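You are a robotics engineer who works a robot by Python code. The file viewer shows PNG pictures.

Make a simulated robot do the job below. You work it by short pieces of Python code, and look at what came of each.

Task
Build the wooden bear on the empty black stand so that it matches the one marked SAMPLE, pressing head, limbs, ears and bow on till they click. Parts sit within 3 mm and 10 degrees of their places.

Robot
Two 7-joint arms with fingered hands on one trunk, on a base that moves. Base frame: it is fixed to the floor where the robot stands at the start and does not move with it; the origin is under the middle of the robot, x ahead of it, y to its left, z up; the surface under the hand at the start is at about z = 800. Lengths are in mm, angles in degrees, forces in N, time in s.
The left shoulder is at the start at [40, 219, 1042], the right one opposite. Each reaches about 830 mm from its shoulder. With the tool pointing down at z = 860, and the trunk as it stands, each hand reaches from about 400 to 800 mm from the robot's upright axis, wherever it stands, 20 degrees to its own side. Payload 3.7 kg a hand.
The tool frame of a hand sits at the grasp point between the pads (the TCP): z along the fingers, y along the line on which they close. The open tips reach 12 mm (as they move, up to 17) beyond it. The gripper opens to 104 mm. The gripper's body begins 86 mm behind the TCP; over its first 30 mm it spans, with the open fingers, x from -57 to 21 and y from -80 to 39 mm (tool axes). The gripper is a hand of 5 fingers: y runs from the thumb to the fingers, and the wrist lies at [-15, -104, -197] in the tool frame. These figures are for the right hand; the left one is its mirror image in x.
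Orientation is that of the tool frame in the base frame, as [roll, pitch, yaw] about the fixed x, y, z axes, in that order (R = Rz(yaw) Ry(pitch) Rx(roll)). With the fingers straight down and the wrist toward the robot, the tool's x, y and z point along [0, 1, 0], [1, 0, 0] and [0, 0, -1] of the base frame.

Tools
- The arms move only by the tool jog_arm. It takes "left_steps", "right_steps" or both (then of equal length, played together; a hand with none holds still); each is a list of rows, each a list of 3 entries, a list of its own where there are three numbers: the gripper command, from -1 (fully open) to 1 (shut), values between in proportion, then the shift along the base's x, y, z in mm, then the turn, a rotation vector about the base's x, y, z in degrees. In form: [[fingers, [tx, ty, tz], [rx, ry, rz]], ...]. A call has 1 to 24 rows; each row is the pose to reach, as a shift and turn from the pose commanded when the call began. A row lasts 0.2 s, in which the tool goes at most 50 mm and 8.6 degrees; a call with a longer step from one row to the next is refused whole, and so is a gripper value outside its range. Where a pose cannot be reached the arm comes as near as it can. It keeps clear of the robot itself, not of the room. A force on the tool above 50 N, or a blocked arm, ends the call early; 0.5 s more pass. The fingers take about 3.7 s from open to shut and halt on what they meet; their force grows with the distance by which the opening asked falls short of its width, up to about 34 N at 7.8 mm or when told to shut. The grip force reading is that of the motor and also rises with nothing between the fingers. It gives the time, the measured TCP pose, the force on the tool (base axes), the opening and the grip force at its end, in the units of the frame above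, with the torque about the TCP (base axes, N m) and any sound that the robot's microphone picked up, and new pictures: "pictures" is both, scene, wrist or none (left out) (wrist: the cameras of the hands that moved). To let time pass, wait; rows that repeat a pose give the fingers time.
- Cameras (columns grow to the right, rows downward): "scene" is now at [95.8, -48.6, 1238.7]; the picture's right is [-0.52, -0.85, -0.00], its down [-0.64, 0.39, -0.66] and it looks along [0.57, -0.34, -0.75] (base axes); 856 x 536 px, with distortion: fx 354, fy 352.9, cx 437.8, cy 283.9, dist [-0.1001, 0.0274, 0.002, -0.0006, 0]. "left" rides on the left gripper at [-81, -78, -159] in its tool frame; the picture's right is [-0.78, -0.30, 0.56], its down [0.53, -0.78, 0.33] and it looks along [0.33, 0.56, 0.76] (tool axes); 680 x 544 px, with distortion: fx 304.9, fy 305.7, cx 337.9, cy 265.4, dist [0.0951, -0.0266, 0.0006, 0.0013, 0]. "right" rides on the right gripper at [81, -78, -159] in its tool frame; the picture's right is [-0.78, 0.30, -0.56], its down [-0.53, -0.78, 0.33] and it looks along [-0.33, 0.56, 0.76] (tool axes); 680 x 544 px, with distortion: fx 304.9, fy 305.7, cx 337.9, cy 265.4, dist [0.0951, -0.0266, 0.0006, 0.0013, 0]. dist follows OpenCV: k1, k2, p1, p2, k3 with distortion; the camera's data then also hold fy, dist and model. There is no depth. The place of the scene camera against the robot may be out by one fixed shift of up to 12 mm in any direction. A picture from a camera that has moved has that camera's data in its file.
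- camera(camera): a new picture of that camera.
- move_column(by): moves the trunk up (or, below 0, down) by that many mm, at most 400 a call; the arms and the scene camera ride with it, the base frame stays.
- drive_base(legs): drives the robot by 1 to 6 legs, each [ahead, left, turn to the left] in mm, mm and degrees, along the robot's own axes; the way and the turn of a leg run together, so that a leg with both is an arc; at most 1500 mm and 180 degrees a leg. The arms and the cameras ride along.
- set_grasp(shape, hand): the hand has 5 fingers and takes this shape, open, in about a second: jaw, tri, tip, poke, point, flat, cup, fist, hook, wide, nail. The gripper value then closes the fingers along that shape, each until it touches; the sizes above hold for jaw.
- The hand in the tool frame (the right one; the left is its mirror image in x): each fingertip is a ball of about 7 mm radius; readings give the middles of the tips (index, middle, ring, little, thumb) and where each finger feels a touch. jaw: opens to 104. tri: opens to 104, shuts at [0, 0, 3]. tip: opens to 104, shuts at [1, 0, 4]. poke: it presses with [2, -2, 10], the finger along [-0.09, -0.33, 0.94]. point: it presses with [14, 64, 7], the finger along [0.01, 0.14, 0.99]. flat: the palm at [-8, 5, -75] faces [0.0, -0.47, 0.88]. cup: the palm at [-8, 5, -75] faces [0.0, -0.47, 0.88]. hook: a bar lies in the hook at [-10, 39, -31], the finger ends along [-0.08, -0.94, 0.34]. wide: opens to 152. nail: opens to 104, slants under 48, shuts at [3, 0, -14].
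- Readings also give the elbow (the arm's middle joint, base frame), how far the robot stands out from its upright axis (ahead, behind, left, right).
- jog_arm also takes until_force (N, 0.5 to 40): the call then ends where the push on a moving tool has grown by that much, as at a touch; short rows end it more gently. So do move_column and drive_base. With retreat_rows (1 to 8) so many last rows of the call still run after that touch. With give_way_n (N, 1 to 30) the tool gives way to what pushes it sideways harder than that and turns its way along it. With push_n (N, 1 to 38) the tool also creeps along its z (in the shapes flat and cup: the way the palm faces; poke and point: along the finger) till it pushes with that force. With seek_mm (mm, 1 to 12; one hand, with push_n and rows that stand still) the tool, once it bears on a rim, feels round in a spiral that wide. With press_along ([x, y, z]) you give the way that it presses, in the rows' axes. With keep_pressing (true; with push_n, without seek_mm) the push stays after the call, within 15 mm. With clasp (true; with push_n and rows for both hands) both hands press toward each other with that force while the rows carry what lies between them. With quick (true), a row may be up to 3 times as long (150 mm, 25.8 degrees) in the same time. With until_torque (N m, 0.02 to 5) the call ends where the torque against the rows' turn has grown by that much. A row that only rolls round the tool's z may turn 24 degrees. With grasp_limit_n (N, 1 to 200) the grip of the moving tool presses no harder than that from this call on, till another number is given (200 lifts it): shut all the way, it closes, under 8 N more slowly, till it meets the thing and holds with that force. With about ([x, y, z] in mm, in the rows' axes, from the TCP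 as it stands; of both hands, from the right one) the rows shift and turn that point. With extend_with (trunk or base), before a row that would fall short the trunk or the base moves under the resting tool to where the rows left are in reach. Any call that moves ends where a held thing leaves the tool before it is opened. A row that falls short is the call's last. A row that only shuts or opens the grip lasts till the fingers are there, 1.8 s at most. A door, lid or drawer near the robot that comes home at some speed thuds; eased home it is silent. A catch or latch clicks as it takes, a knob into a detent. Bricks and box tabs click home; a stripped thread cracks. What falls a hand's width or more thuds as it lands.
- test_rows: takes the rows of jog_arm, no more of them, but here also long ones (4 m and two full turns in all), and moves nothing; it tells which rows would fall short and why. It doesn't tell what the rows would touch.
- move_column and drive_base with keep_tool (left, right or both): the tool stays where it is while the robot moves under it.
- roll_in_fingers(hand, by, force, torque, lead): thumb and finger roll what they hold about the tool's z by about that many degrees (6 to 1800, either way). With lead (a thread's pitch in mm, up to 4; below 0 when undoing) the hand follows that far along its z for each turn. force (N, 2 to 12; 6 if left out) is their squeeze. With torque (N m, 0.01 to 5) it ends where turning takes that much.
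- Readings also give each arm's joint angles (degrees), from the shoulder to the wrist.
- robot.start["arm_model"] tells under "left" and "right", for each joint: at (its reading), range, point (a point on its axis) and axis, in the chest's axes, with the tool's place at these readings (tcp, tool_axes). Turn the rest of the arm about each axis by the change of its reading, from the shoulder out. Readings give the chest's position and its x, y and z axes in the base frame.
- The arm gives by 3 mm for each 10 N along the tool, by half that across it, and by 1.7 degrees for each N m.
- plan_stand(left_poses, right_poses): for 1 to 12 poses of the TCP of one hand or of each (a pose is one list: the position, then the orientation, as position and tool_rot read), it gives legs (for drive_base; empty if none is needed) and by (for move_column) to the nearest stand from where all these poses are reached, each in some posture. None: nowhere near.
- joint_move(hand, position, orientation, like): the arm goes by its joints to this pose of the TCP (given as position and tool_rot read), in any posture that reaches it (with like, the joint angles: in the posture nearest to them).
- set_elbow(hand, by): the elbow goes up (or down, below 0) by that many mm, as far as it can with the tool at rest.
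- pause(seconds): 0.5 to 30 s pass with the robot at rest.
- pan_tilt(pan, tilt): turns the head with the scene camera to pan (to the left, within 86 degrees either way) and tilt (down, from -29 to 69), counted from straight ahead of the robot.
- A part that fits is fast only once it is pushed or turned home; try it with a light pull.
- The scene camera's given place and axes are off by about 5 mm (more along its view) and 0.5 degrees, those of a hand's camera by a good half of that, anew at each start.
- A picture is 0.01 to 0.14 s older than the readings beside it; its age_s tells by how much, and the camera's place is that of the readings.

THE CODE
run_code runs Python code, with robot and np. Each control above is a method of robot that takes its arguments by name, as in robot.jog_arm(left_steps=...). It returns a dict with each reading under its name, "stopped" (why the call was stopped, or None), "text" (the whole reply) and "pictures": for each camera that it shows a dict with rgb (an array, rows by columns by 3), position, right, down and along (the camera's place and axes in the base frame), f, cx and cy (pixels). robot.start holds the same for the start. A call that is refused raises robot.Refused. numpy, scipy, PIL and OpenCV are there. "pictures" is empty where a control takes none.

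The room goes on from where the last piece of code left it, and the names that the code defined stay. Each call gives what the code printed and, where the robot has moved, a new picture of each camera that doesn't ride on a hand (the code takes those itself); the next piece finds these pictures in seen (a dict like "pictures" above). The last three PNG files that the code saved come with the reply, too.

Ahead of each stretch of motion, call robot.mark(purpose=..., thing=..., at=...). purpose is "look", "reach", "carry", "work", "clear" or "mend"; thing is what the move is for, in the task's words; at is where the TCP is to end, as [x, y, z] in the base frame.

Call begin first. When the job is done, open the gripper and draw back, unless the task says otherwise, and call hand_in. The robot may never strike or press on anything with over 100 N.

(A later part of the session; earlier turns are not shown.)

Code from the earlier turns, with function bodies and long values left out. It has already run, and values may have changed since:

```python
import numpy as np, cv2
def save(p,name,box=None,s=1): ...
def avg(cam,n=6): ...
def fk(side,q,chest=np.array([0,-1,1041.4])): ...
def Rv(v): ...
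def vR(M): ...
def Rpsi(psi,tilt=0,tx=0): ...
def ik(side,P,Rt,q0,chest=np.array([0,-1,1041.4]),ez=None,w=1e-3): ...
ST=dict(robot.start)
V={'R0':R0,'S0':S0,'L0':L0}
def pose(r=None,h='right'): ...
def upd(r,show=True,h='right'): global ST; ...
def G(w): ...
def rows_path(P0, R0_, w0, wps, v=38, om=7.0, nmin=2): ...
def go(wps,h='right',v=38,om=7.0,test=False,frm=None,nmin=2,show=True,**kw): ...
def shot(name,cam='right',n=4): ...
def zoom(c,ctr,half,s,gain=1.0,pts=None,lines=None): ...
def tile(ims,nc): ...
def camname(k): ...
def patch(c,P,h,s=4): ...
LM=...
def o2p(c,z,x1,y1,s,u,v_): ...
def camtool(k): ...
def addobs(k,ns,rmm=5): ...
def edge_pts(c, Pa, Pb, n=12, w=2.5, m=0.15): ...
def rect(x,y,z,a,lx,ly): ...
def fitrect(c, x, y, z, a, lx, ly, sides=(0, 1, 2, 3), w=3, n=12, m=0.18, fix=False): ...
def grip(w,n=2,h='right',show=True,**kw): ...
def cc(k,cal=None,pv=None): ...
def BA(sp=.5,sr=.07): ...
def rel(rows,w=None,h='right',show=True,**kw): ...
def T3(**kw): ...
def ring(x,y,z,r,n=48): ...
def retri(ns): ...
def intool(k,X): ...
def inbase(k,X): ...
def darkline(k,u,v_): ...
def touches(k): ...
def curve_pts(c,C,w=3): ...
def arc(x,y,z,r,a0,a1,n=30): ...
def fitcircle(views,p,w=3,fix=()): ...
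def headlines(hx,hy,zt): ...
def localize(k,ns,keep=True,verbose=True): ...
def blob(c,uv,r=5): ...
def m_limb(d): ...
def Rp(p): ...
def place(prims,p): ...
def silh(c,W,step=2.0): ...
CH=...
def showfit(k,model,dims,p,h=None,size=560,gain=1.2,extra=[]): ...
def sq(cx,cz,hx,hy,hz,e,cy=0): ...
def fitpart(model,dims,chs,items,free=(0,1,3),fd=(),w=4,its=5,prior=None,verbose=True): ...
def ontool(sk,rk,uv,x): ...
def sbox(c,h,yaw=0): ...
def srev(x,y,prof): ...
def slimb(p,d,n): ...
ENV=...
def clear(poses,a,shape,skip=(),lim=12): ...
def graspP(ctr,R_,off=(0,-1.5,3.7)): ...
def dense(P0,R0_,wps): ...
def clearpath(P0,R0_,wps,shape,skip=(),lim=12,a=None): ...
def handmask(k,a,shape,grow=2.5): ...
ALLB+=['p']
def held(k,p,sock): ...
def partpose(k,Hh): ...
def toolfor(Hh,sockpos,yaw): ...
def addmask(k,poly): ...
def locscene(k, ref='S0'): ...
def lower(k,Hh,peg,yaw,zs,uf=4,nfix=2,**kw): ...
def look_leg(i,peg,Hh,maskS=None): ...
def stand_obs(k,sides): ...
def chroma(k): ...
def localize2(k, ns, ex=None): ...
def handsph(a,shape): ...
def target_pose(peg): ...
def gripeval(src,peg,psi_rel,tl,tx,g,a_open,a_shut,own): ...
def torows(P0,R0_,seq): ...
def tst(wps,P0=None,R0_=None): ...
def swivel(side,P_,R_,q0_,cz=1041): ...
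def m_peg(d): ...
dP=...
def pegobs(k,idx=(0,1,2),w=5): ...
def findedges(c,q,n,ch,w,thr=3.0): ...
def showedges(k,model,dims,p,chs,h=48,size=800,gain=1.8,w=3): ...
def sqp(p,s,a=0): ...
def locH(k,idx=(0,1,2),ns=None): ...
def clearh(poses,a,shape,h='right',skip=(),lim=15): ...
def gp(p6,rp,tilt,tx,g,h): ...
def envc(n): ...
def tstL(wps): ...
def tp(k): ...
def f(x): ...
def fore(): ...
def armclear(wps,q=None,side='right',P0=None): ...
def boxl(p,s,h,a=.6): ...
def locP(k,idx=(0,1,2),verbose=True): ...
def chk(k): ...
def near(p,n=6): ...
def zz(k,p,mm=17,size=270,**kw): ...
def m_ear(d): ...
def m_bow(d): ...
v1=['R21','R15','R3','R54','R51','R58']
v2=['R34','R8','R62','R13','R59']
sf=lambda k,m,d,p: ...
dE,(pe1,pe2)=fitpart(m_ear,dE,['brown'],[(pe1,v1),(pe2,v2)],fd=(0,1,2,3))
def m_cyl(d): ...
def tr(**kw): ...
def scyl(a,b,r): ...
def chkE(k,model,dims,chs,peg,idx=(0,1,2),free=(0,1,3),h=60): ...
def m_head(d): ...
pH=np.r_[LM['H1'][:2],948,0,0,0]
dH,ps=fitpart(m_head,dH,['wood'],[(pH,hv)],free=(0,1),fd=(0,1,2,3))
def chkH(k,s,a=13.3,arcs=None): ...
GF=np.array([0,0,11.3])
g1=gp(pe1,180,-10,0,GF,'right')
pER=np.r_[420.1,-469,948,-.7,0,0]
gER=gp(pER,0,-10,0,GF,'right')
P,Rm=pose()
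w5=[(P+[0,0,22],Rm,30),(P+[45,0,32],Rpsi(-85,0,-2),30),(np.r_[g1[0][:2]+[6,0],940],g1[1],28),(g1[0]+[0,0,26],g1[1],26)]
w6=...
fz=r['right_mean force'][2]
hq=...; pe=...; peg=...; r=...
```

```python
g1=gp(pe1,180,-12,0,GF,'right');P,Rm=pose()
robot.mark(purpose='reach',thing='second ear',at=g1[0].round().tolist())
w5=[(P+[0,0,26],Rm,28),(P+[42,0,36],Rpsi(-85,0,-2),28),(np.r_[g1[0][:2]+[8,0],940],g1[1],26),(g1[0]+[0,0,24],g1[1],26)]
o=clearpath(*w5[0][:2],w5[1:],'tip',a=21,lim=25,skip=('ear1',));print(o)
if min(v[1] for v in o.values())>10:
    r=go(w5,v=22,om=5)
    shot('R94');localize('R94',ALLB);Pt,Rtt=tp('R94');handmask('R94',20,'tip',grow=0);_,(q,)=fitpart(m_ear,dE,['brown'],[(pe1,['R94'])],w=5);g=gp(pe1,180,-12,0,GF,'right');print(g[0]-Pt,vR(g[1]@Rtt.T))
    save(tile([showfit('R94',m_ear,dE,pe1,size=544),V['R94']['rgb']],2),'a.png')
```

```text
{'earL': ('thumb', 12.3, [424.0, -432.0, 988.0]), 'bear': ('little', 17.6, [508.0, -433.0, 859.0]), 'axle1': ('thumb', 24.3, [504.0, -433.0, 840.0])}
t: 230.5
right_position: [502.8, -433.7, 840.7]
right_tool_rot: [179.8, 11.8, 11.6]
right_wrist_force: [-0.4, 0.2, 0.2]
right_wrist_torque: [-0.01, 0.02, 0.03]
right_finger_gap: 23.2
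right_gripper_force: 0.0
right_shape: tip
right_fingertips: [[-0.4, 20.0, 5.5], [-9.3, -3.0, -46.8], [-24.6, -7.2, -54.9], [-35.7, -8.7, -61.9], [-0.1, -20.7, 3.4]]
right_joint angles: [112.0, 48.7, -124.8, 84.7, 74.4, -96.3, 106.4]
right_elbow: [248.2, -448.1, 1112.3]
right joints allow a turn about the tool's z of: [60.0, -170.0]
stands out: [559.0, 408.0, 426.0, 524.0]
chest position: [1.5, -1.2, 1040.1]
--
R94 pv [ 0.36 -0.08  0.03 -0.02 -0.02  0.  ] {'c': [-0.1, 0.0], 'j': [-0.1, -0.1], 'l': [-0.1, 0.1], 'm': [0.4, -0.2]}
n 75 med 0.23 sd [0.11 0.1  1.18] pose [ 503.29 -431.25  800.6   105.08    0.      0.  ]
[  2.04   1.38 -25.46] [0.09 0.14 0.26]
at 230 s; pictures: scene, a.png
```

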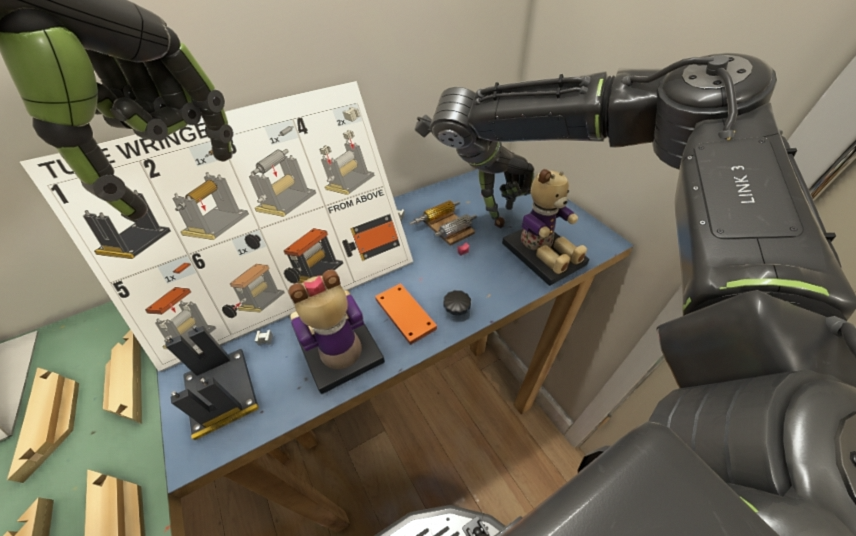

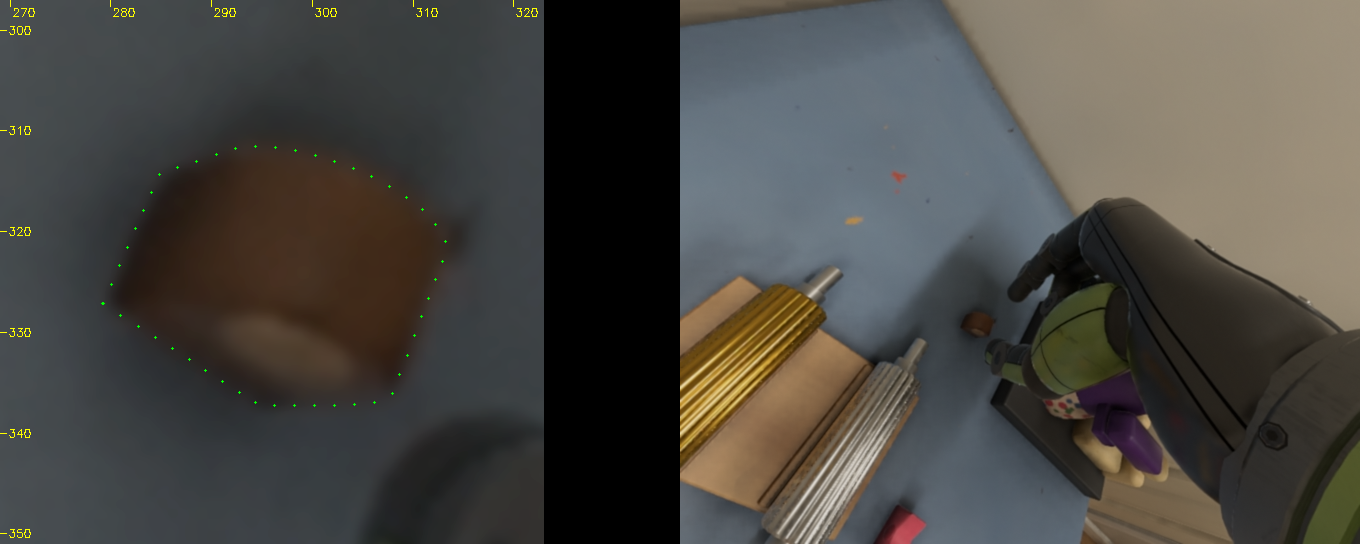

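```python
def gq(p6,rp,tilt,tx,g,oy=-.8):
    R_=Rpsi(p6[3]+rp,tilt,tx);return graspP(p6[:3]+Rp(p6)@np.array(g),R_,(.2,oy,3.7)),R_
pe1b=np.array([503.35,-431.1,800.6,102.6,0,0]);g=gq(pe1b,180,-12,0,GF);d=g[0]-Pt;rv=vR(g[1]@Rtt.T)
r=rel([[d[0]*min(1,2*f),d[1]*min(1,2*f),d[2]*f]+list(rv*min(1,2*f)) for f in (.2,.4,.6,.78,.92,1)],until_force=3)
shot('R95');localize('R95',ALLB);Pt,Rtt=tp('R95');_,(q,)=fitpart(m_ear,dE,['brown'],[(pe1b,['R95'])],w=5);g=gq(q,180,-12,0,GF);print(g[0]-Pt,vR(g[1]@Rtt.T))
tips=[Pt+Rtt@np.array(ST['right_fingertips'][i]) for i in (0,4)];print([(t-q[:3])@Rp(q) for t in tips])
save(tile([showfit('R95',m_ear,dE,q,size=544,h=45,extra=tips,gain=1.6),V['R95']['rgb']],2),'a.png')
```

```text
t: 232.0
right_position: [505.9, -430.3, 816.1]
right_tool_rot: [179.6, 12.3, 12.7]
right_wrist_force: [0.0, 0.6, -0.7]
right_wrist_torque: [-0.01, -0.04, 0.0]
right_finger_gap: 23.2
right_gripper_force: 0.0
right_shape: tip
right_fingertips: [[-0.4, 20.0, 5.5], [-9.3, -3.0, -46.8], [-24.6, -7.2, -54.9], [-35.7, -8.7, -61.9], [-0.1, -20.7, 3.4]]
right_joint angles: [108.7, 47.9, -124.9, 84.4, 73.0, -94.2, 107.5]
right_elbow: [256.7, -441.3, 1103.2]
right joints allow a turn about the tool's z of: [70.0, -170.0]
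stands out: [561.0, 408.0, 426.0, 521.0]
chest position: [1.5, -1.2, 1040.1]
--
R95 pv [-1.44 -0.08 -0.49 -0.01  0.   -0.02] {'c': [-0.1, 0.2], 'j': [-0.1, -0.2], 'l': [-0.0, 0.2], 'm': [0.4, -0.0]}
n 71 med 0.17 sd [0.1  0.11 1.01] pose [ 503.35 -431.14  800.6   101.9     0.      0.  ]
[ 0.08 -1.33 -0.42] [ 0.41 -0.31 -0.93]
[array([-19.53,   0.48,  10.22]), array([21.19,  0.39, 11.96])]
at 232 s; pictures: scene, a.png
```

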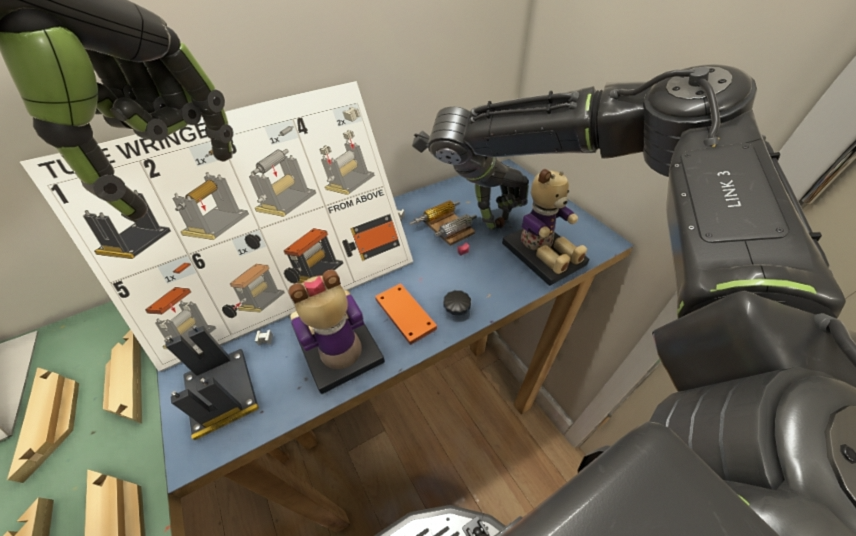

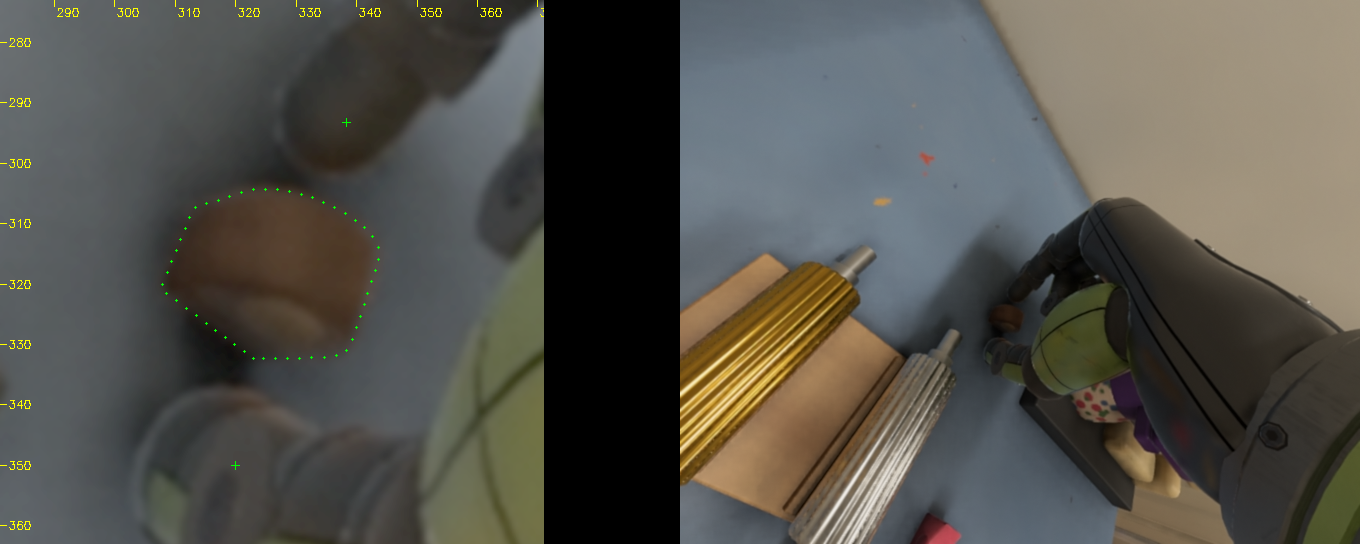

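```python
r=rel([[.2,-1.5,-.2,0,0,0,20],[.2,-1.5,-.2,0,0,0,0],[.2,-1.5,-.2,0,0,0,0]],grasp_limit_n=10)
shot('R96');localize('R96',ALLB);Pt,Rtt=tp('R96');handmask('R96',10,'tip',grow=0);_,(ph,)=fitpart(m_ear,dE,['brown'],[(q,['R96'])],w=4)
fitpart(m_ear,dE,['brown'],[(ph,['R96'])],w=4,free=(0,1,3,4));fitpart(m_ear,dE,['brown'],[(q,['R96'])],w=4,free=(0,1))
print([((Pt+Rtt@np.array(t))-ph[:3])@Rp(ph) for t in ST['right_touch'] if t is not None and not isinstance(t,str)])
tips=[Pt+Rtt@np.array(ST['right_fingertips'][i]) for i in (0,4)];print([(t-ph[:3])@Rp(ph) for t in tips])
save(tile([showfit('R95',m_ear,dE,q,size=544,h=30,gain=1.6),showfit('R96',m_ear,dE,ph,size=544,h=30,extra=tips,gain=1.6)],2),'a.png')
```

```text
t: 233.8
right_position: [505.2, -432.9, 815.8]
right_tool_rot: [179.6, 12.3, 12.7]
right_wrist_force: [0.2, -0.2, -0.1]
right_mean force: [-0.01, -0.07, 0.0]
right_wrist_torque: [0.02, 0.0, 0.05]
right_finger_gap: 4.2
right_gripper_force: 9.9
right_shape: tip
right_fingertips: [[0.9, 9.2, 5.4], [-8.6, -2.2, -54.0], [-24.8, -6.9, -62.0], [-35.6, -6.5, -67.1], [0.1, -10.9, 2.9]]
right_touch: [[1.0, 5.5, 4.1], -, -, -, [0.2, -5.6, 3.4]]
right_joint angles: [108.7, 48.2, -124.9, 84.3, 72.9, -94.0, 107.3]
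right_elbow: [258.2, -444.8, 1099.1]
right joints allow a turn about the tool's z of: [70.0, -170.0]
stands out: [560.0, 408.0, 426.0, 522.0]
chest position: [1.5, -1.2, 1040.1]
--
R96 pv [-0.22  0.21 -0.71 -0.01 -0.02 -0.01] {'c': [-0.1, 0.1], 'j': [-0.1, -0.1], 'l': [-0.1, 0.2], 'm': [0.4, -0.1]}
n 53 med 0.21 sd [0.11 0.16 1.89] pose [ 503.16 -432.24  800.6   103.66    0.      0.  ]
n 52 med 0.17 sd [0.11 0.37 2.15 1.48] pose [ 503.02 -431.48  800.6   101.52   -3.04    0.  ]
n 53 med 0.21 sd [0.11 0.12] pose [ 503.16 -432.11  800.6   101.9     0.      0.  ]
[array([-6.26, -0.53, 10.73]), array([ 4.86, -0.05, 11.52])]
[array([-9.96, -0.1 ,  9.5 ]), array([10.16, -0.14, 11.99])]
at 234 s; pictures: scene, a.png
```

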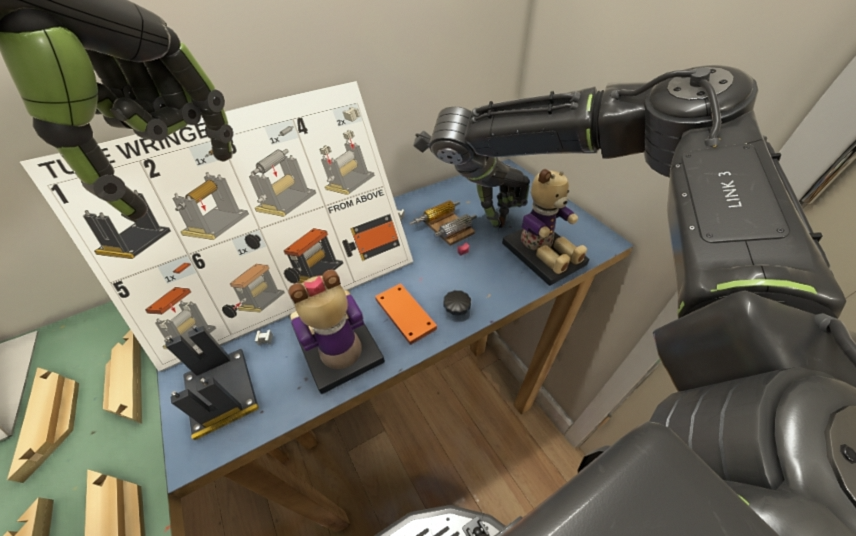

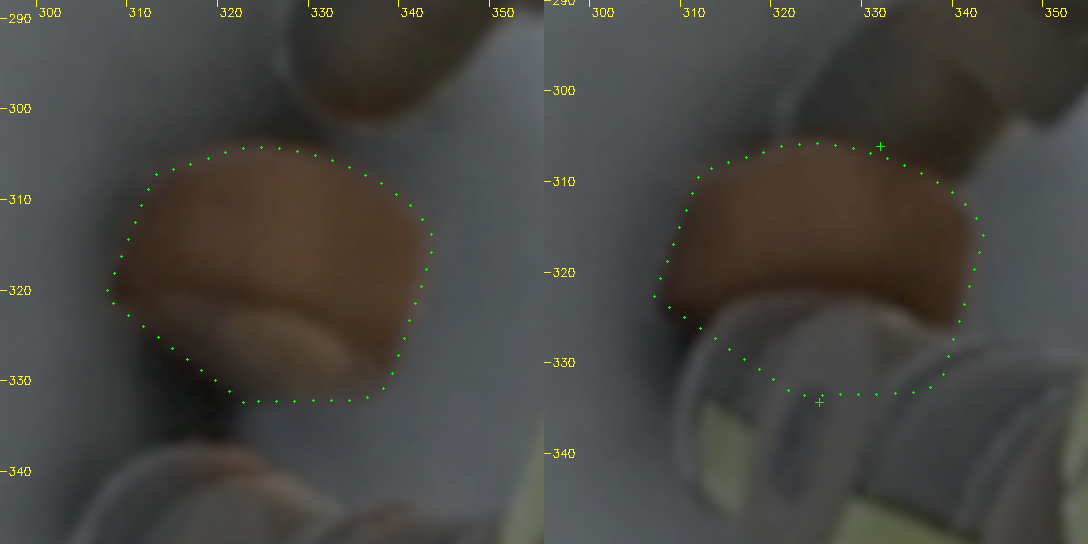

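```python
ENV.pop('ear1',None);ph=np.array([503.12,-431.95,800.6,102.5-180,0,0]);Hh=held('R96',ph,[0,0,0]);P,Rm=pose()
tg,Rt=toolfor(Hh,[420.3,-469,947.5],-.7)
w6=[(P+[1,0,25],Rm,0),(P+[6,-3,110],Rm,0),(np.array([485,-450,992]),Rpsi(-55,-12),0),(tg+[8,0,38],Rpsi(-8,-12),0),(tg+[0,0,17],Rt,0)]
o=clearpath(P,Rm,w6,'tip',a=10,lim=25);print(o);go(w6,v=24,om=5,test=True)
robot.mark(purpose='carry',thing='second ear',at=tg.round().tolist())
if min(v[1] for k,v in o.items() if k!='table')>10:
    r=go(w6,v=24,om=5)
    shot('R97',n=6);localize('R97',ALLB);handmask('R97',10,'tip',grow=0);pp=partpose('R97',Hh);print(pp);c=cc('R97')
    save(tile([showfit('R97',m_ear,dE,pp,size=544,h=30),zoom(c,LM['H1'],60,544/120,1.1,lines=[sqp(LM['H%d'%i]+[0,0,3.08],4.7) for i in range(3)])],2),'a.png');save(V['R97'],'b.png')
```

```text
{'table': ('thumb', 7.3, [505.0, -433.0, 819.0]), 'bear': ('little', 17.5, [508.0, -433.0, 867.0]), 'axle1': ('thumb', 17.2, [505.0, -433.0, 819.0]), 'hpegs': ('index', 17.2, [421.0, -469.0, 979.0]), 'earL': ('thumb', 24.2, [421.0, -469.0, 979.0])}
21 rows; every row is in reach
right fingertips at the last pose, as now bent (base frame): [[431.0, -469.0, 974.0], [419.0, -466.0, 1034.0], [415.0, -480.0, 1045.0], [415.0, -490.0, 1052.0], [411.0, -469.0, 976.0]]
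t: 238.3
right_position: [423.5, -468.4, 979.8]
right_tool_rot: [179.7, 12.0, 89.5]
right_wrist_force: [0.6, 0.2, 0.1]
right_wrist_torque: [0.02, 0.0, -0.02]
right_finger_gap: 4.3
right_gripper_force: 10.2
right_shape: tip
right_fingertips: [[0.9, 9.2, 5.4], [-7.5, -1.8, -58.8], [-25.7, -4.6, -64.3], [-37.4, -5.3, -71.5], [0.8, -11.3, 3.4]]
right_touch: [[0.7, 5.4, 4.4], -, -, -, [1.4, -6.3, 2.9]]
right_joint angles: [140.6, 87.8, -115.3, 111.0, 76.8, -82.3, 18.1]
right_elbow: [66.3, -536.5, 1059.3]
right joints allow a turn about the tool's z of: [130.0, -130.0]
stands out: [466.0, 408.0, 425.0, 600.0]
chest position: [-0.1, -2.1, 1040.7]
--
R97 pv [-0.57  0.64  0.1   0.03  0.01 -0.02] {'a': [-0.0, 0.0], 'c': [-0.1, 0.1], 'd': [-0.1, 0.0], 'h': [0.0, -0.2], 'j': [-0.2, -0.1], 'k': [0.4, 0.3], 'l': [-0.1, 0.1]}
[ 422.13 -468.61  965.25   -0.74    0.12    0.24]
at 238 s; pictures: scene, a.png, b.png
```

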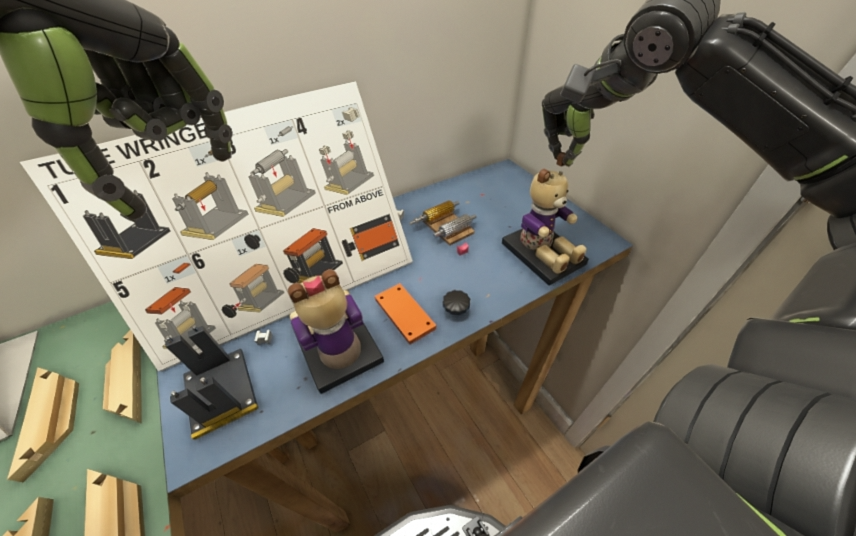

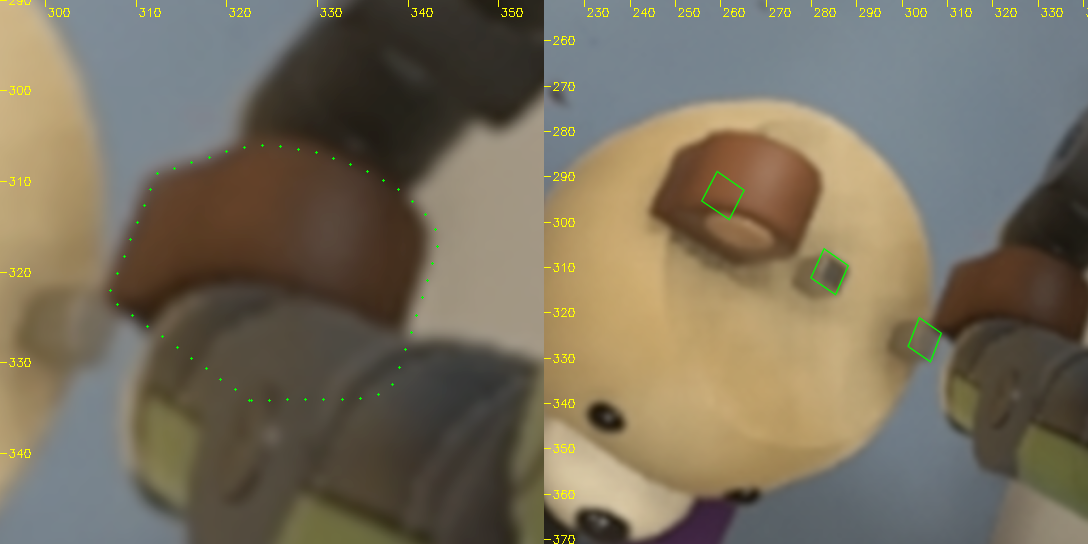

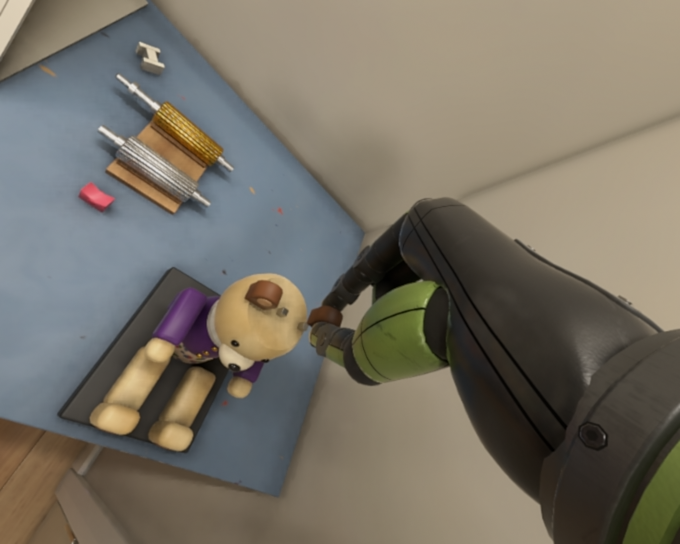

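```python
CH['earc']=lambda I:(I[...,0]-1.25*I[...,1])*2
k='R97'
_,(q,)=fitpart(m_ear,dE,['earc'],[(pp,[k])]);fitpart(m_ear,dE,['earc'],[(pp,[k])],free=(0,1,3,4));fitpart(m_ear,dE,['earc'],[(pp,[k])],free=(0,1))
_,(eL,)=fitpart(m_ear,dE,['earc'],[([420.6,-430,947.7,-.7,0,0],[k])])
_,(hq,)=fitpart(m_head,dH,['wood'],[(pH,[k])],free=(0,1))
for i in (1,2): fitpart(m_peg,dP,['metal'],[(np.r_[LM['H%d'%i]-[0,0,3.08],0,0,0],[k])],free=(0,1),w=3)
fitpart(m_head,dH,['wood'],[(pH,[k,'R93'])],free=(0,1,2));fitpart(m_ear,dE,['earc'],[(eL,[k,'R93'])],free=(0,1,2,3))
shot('S97','scene',8);locscene('S97')
save(tile([showfit(k,m_ear,dE,q,size=600,h=30),showfit(k,m_ear,dE,eL,size=600,h=30),showfit('S97',m_ear,dE,q,size=600,h=25)],3),'a.png')
```

```text
n 58 med 0.22 sd [0.17 0.1  1.77] pose [ 422.08 -468.06  965.25    0.95    0.12    0.24]
n 59 med 0.17 sd [0.31 0.11 2.28 1.28] pose [ 421.19 -468.05  965.25   -3.57    5.76    0.24]
n 57 med 0.25 sd [0.12 0.11] pose [ 421.98 -468.04  965.25   -0.74    0.12    0.24]
n 89 med 0.17 sd [0.07 0.07 0.81] pose [ 420.75 -431.03  947.7     2.88    0.      0.  ]
n 79 med 0.41 sd [0.14 0.13] pose [ 420.37 -449.66  948.      0.      0.      0.  ]
n 30 med 0.19 sd [0.13 0.14] pose [ 420.3  -449.73  947.68    0.      0.      0.  ]
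n 17 med 0.11 sd [0.16 0.21] pose [ 420.05 -468.5   947.68    0.      0.      0.  ]
n 135 med 0.28 sd [0.09 0.12 0.21] pose [ 420.7  -450.08  946.69    0.      0.      0.  ]
n 154 med 0.17 sd [0.05 0.08 0.12 0.58] pose [ 420.93 -431.21  947.33    3.24    0.      0.  ]
at 238 s; pictures: a.png
```

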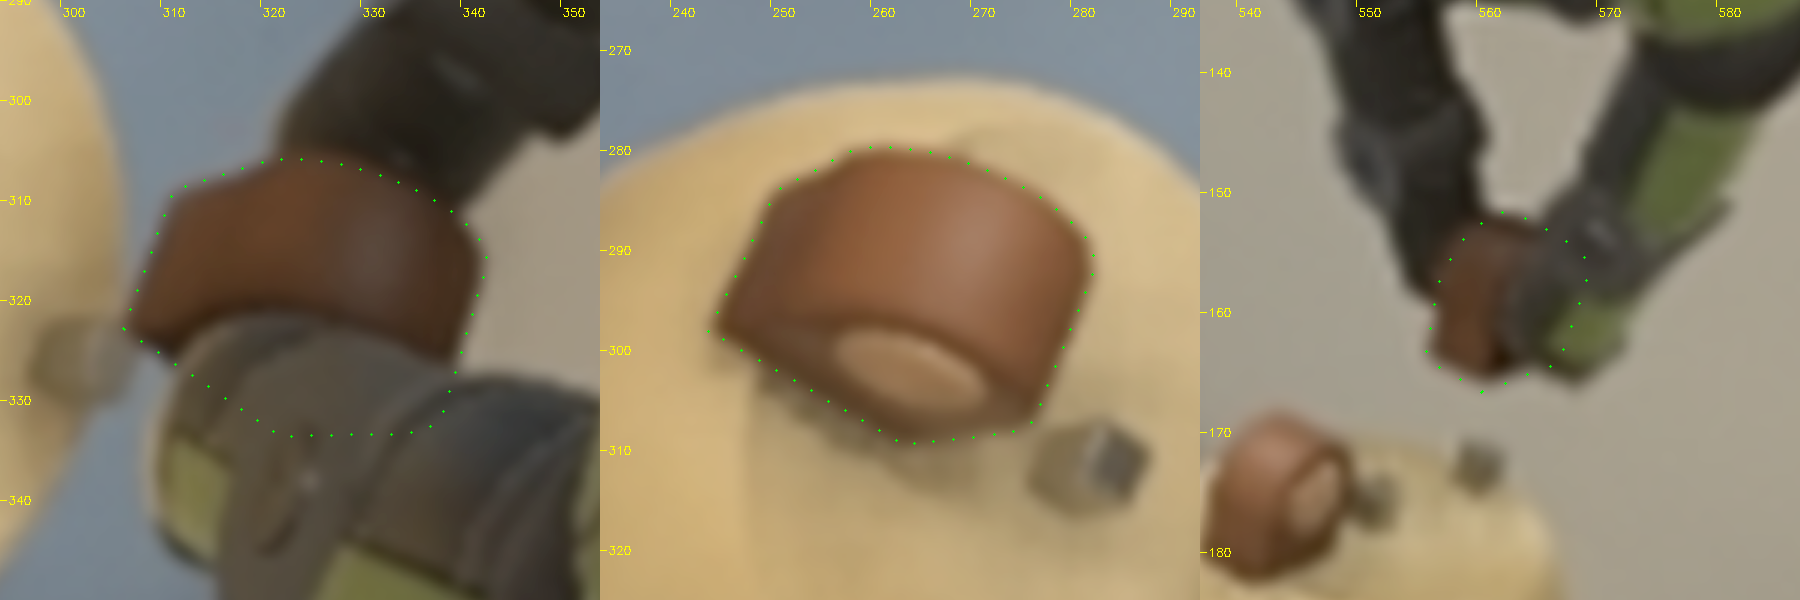

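```python
def m_ear2(d):
    t,r,zc,b=d;a=np.radians(np.linspace(0,360,41));p1=np.c_[r*np.cos(a),zc+r*np.sin(a)];p2=np.array([[-b,0],[b,0],[b,zc],[-b,zc]])
    return [np.r_[np.c_[np.full(len(pr),t),pr],np.c_[np.full(len(pr),-t),pr]] for pr in (p1,p2)]
dE2,_=fitpart(m_ear2,dE,['earc']*2,[(pe1,v1+['R95']),(pe2,v2+['R84'])],fd=(0,1,2,3))
dE1,_=fitpart(m_ear,dE,['earc'],[(pe1,v1+['R95']),(pe2,v2+['R84'])],fd=(0,1,2,3))
for m_,d_,n in ((m_ear,dE1,1),(m_ear2,dE2,2)):
    for p_ in (pp,eL):
        fitpart(m_,d_,['earc']*n,[(p_,[k])],free=(0,1,3,4));fitpart(m_,d_,['earc']*n,[(np.r_[p_[:3],-.7,0,0],[k])],free=(0,1,4))
c=cc(k);ims=[]
for y in (-449.73,-468.5,-469.2):
    ims.append(zoom(c,[420.2,y,951],12,25,1.0,lines=boxl([420.3 if y>-460 else 420.05,y,953.8],4.6,6.1,-.7)))
save(tile(ims,3),'a.png')
```

```text
n 697 med 0.22 sd [0.03 0.03 0.31] dims [ 4.99  8.58 10.16  7.6 ]
pose [ 503.48 -430.83  800.6   102.08    0.      0.  ]
pose [ 369.24 -522.67  800.6    59.72    0.      0.  ]
n 1017 med 0.29 sd [0.03 0.02 0.26] dims [ 5.1   8.58 10.04  7.48]
pose [ 503.48 -430.89  800.6   102.22    0.      0.  ]
pose [ 369.13 -522.76  800.6    57.04    0.      0.  ]
n 59 med 0.19 sd [0.31 0.12 2.29 1.29] pose [ 421.17 -468.17  965.25   -3.17    5.46    0.24]
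n 59 med 0.18 sd [0.22 0.11 1.11] pose [ 421.39 -468.23  965.25   -0.7     4.89    0.  ]
n 89 med 0.12 sd [0.11 0.07 0.86 0.6 ] pose [ 420.78 -431.07  947.7     3.92   -0.06    0.  ]
n 90 med 0.28 sd [0.13 0.09 0.67] pose [ 420.74 -431.13  947.7    -0.7    -0.37    0.  ]
n 52 med 0.26 sd [0.32 0.13 2.59 1.19] pose [ 421.55 -468.16  965.25   -0.94    4.57    0.24]
n 52 med 0.26 sd [0.2  0.13 0.99] pose [ 421.61 -468.2   965.25   -0.7     4.33    0.  ]
n 66 med 0.12 sd [0.14 0.08 0.96 0.65] pose [ 420.78 -431.08  947.7     3.      0.05    0.  ]
n 68 med 0.21 sd [0.17 0.09 0.78] pose [ 420.5  -431.09  947.7    -0.7     0.75    0.  ]
at 238 s; pictures: a.png
```

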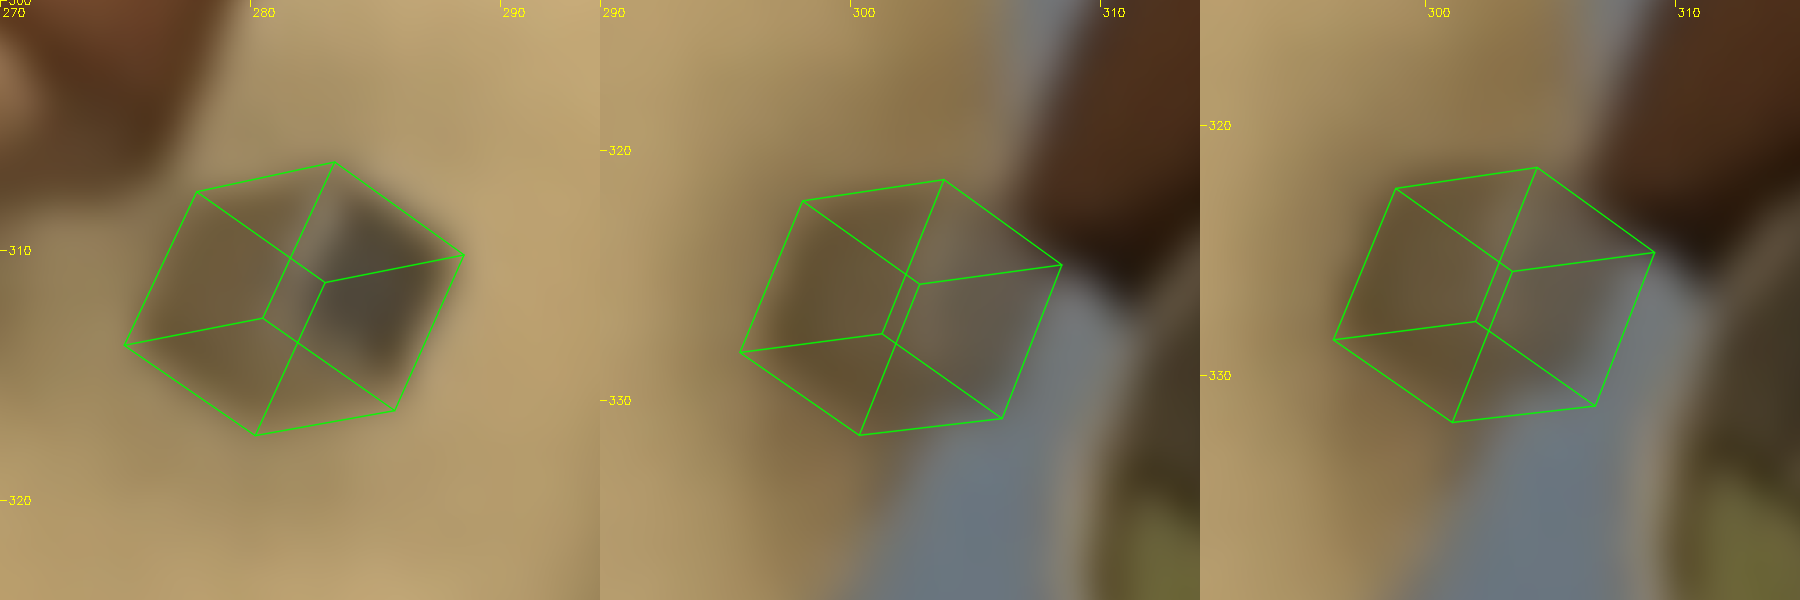

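```python
Hh=held('R97',np.array([421.45,-468.25,965.25,-1.5,4.5,0.2]),[0,0,0]);peg=np.array([420.05,-468.95,947.8]);OFF2=peg[:2]-eL[:2];OFFH=peg[:2]-hq[:2]
robot.mark(purpose='work',thing='second ear',at=toolfor(Hh,peg,-.7)[0].round().tolist())
r=lower('R97',Hh,peg,-.7,[963,961,959,957.5],uf=3,nfix=3)
def chk2(k):
    localize(k,ALLB,verbose=False);handmask(k,10,'tip',grow=0)
    _,(e,)=fitpart(m_ear,dE,['earc'],[(eL,[k])]);_,(h_,)=fitpart(m_head,dH,['wood'],[(pH,[k])],free=(0,1));_,(p1,)=fitpart(m_peg,dP,['metal'],[(np.r_[e[:2]+[-.45,-18.7],947.68,0,0,0],[k])],free=(0,1),w=3)
    pg=np.array([e[:2]+OFF2,h_[:2]+OFFH,p1[:2]+[-.25,-19.22]]);pp=partpose(k,Hh);print(pg,'part',pp,'off',pp[:2]-pg.mean(0));fitpart(m_ear,dE1,['earc'],[(pp,[k])],free=(0,1,4))
    save(tile([showfit(k,m_ear,dE,pp,size=600,h=30),showfit(k,m_head,dH,h_,size=600)],2),'a.png');return np.r_[pg.mean(0),947.8],pp
shot('R98',n=6);peg,pp=chk2('R98')
```

```text
shift [-1.4 -0.7] turn [-0.29 -4.5   0.81]
t: 239.5
right_position: [419.9, -469.2, 972.9]
right_tool_rot: [175.1, 12.5, 89.3]
right_wrist_force: [-0.5, -0.5, -0.6]
right_wrist_torque: [0.03, 0.0, -0.01]
right_finger_gap: 4.5
right_gripper_force: 9.7
right_shape: tip
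right_fingertips: [[0.9, 9.2, 5.4], [-7.5, -1.8, -58.8], [-25.7, -4.6, -64.3], [-37.4, -5.3, -71.5], [0.8, -11.3, 3.4]]
right_touch: [[1.4, 5.3, 3.8], -, -, -, [0.5, -6.5, 2.7]]
right_joint angles: [140.3, 92.5, -114.8, 115.4, 73.1, -79.0, 18.1]
right_elbow: [48.6, -539.7, 1039.5]
right joints allow a turn about the tool's z of: [150.0, -160.0]
stands out: [456.0, 408.0, 425.0, 601.0]
chest position: [-0.0, -2.0, 1040.7]
--
n 90 med 0.14 sd [0.07 0.07 0.85] pose [ 420.71 -430.98  947.7     2.85    0.      0.  ]
n 70 med 0.37 sd [0.13 0.1 ] pose [ 420.6  -449.92  948.      0.      0.      0.  ]
n 31 med 0.17 sd [0.14 0.13] pose [ 419.89 -449.53  947.68    0.      0.      0.  ]
[[ 420.01 -468.9 ]
 [ 420.27 -469.21]
 [ 419.64 -468.75]] part [ 419.48 -469.27  958.02   -0.65   -0.01   -0.26] off [-0.5  -0.32]
n 59 med 0.22 sd [0.24 0.11 1.23] pose [ 419.16 -469.07  958.02   -0.65    1.02   -0.26]
at 240 s; pictures: scene, a.png
```

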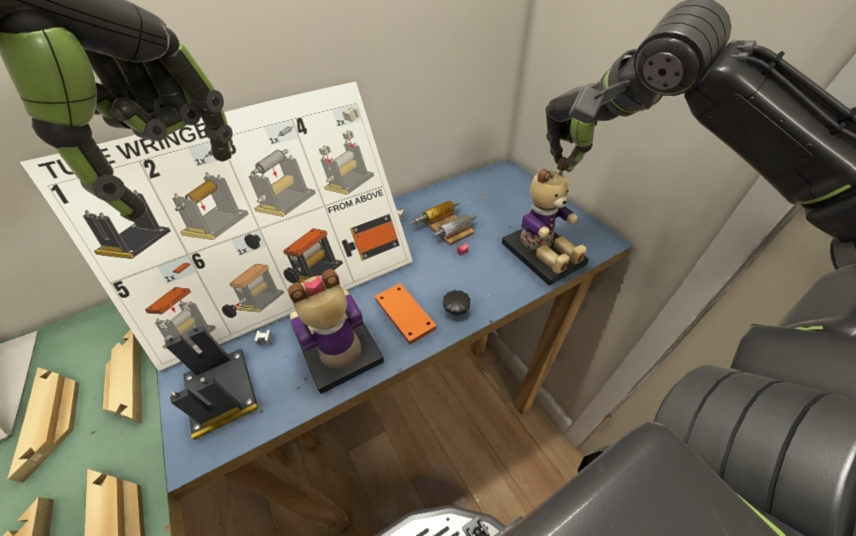

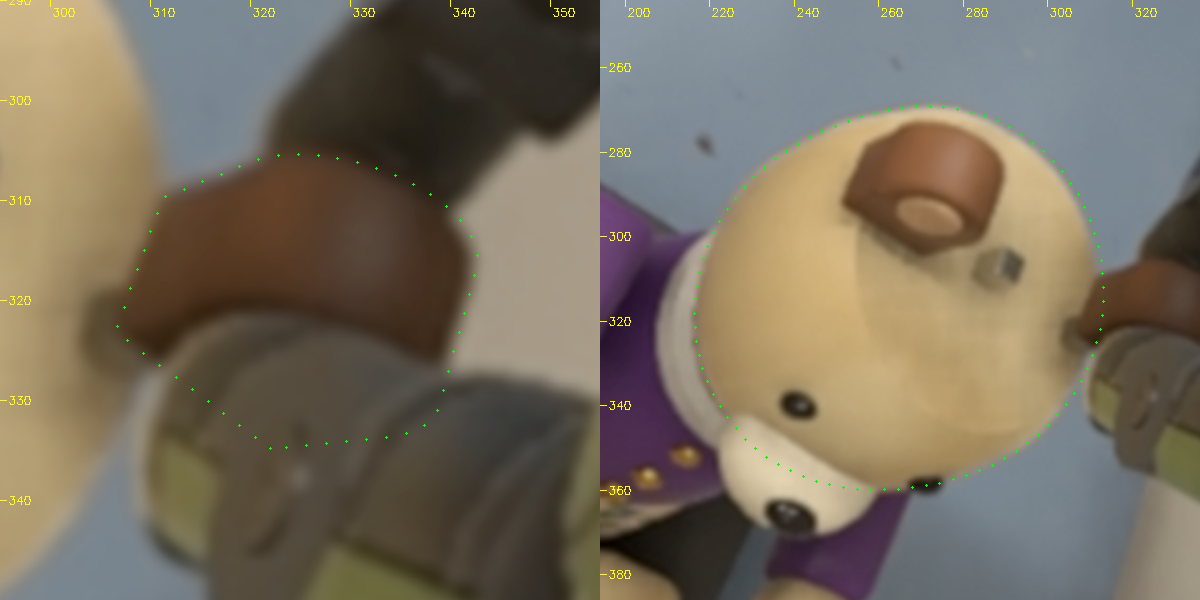

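```python
dx,dy=.6,.15
r=rel([[dx,dy,z] for z in (-1.5,-3,-4.2,-5.4,-6.6,-7.8,-9,-10.2,-11.4,-12.6,-13.8,-15)],until_force=4)
shot('R99',n=6);peg,pp=chk2('R99')
```

```text
t: 242.0
right_position: [420.0, -468.0, 965.5]
right_tool_rot: [174.9, 12.6, 89.3]
right_wrist_force: [0.7, -0.7, 2.3]
right_wrist_torque: [-0.01, 0.02, -0.02]
right_finger_gap: 3.3
right_gripper_force: 9.6
right_shape: tip
right_fingertips: [[2.1, 9.5, 5.6], [-7.5, -1.8, -58.8], [-25.7, -4.6, -64.3], [-37.4, -5.3, -71.5], [-1.0, -11.3, 2.2]]
right_touch: [[0.9, 5.0, 3.6], -, -, -, [0.0, -5.8, 2.7]]
right_joint angles: [139.2, 93.1, -115.0, 116.2, 72.1, -77.9, 18.7]
right_elbow: [46.6, -536.5, 1037.8]
right joints allow a turn about the tool's z of: [150.0, -180.0]
stands out: [456.0, 408.0, 425.0, 601.0]
chest position: [-0.3, -1.9, 1040.7]
stopped in row 10 (right hand): the force on the tool changed by as much as was asked; the commanded pose now lies on the row's line, as far along as the tool got
--
STOPPED stopped in row 10 (right hand): the force on the tool changed by as much as was asked; the commanded pose now lies on the row's line, as far along as the tool got
n 90 med 0.21 sd [0.07 0.09 0.94] pose [ 420.32 -433.    947.7     2.91    0.      0.  ]
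n 66 med 0.41 sd [0.13 0.12] pose [ 420.05 -450.66  948.      0.      0.      0.  ]
n 29 med 0.18 sd [0.14 0.13] pose [ 418.94 -451.01  947.68    0.      0.      0.  ]
[[ 419.63 -470.93]
 [ 419.73 -469.95]
 [ 418.69 -470.23]] part [ 419.6  -468.21  950.61   -0.72   -0.17   -0.39] off [0.25 2.16]
n 58 med 0.27 sd [0.27 0.12 1.52] pose [ 418.11 -469.35  950.61   -0.72    7.19   -0.39]
at 242 s; pictures: scene, a.png
```

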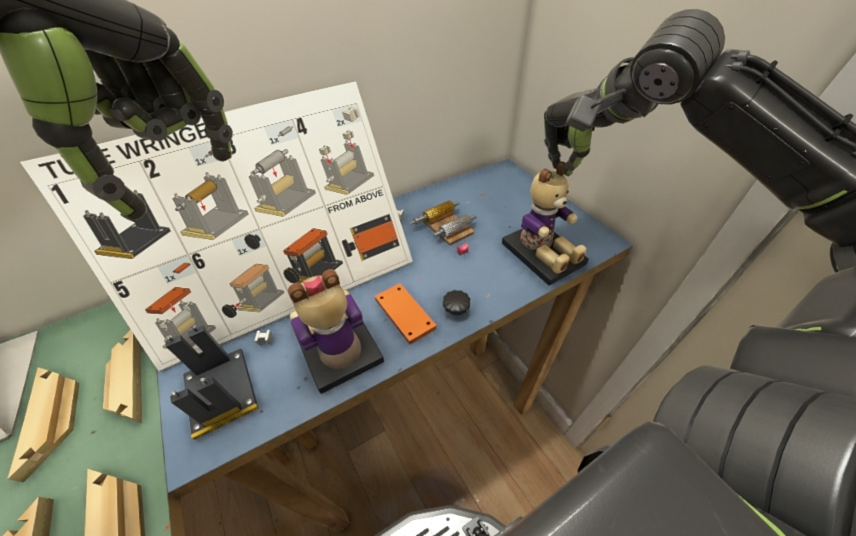

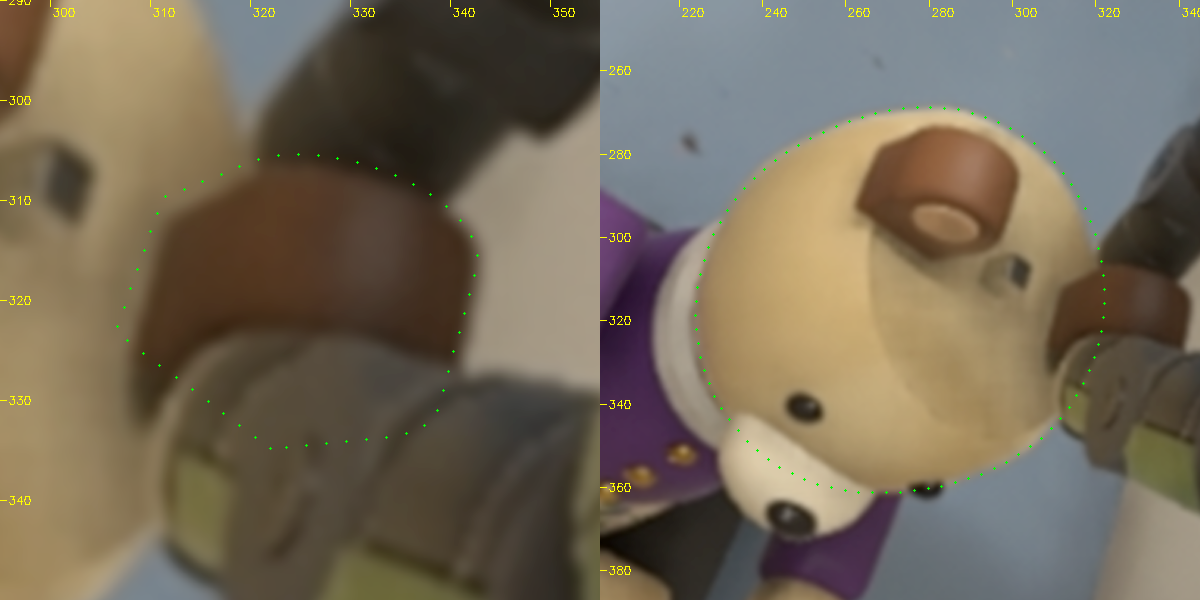

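```python
shot('S99','scene',10);locscene('S99');shot('L99','left',6)
k='R99'
for fr in ((0,1,3),(0,1,3,4),(0,2,3),(0,1,3,4,5)):
    _,(q,)=fitpart(m_ear,dE1,['earc'],[(pp+[0,0,1.3,0,0,0],[k])],free=fr)
save(tile([zoom(cc('R98'),[315,318],30,10,1.5),zoom(cc(k),[315,318],30,10,1.5),showfit(k,m_ear,dE1,q,size=600,h=30,gain=1.5),zoom(cc('S97'),[556,168],20,15,1.4),zoom(cc('S99'),[556,168],20,15,1.4),showfit('S99',m_ear,dE1,q,size=600,h=20,gain=1.4)],3),'a.png');save(V['L99'],'b.png')
```

```text
n 58 med 0.29 sd [0.19 0.13 2.37] pose [ 418.39 -468.44  951.91    2.6    -0.17   -0.39]
n 58 med 0.25 sd [0.38 0.12 2.3  1.56] pose [ 417.46 -468.37  951.91    2.59    7.02   -0.39]
n 58 med 0.35 sd [0.19 0.19 2.35] pose [ 418.16 -468.21  952.12    1.08   -0.17   -0.39]
n 57 med 0.16 sd [0.45 0.23 2.23 1.76 1.6 ] pose [ 418.39 -469.32  951.91    3.33    0.49   -8.42]
at 242 s; pictures: a.png, b.png
```

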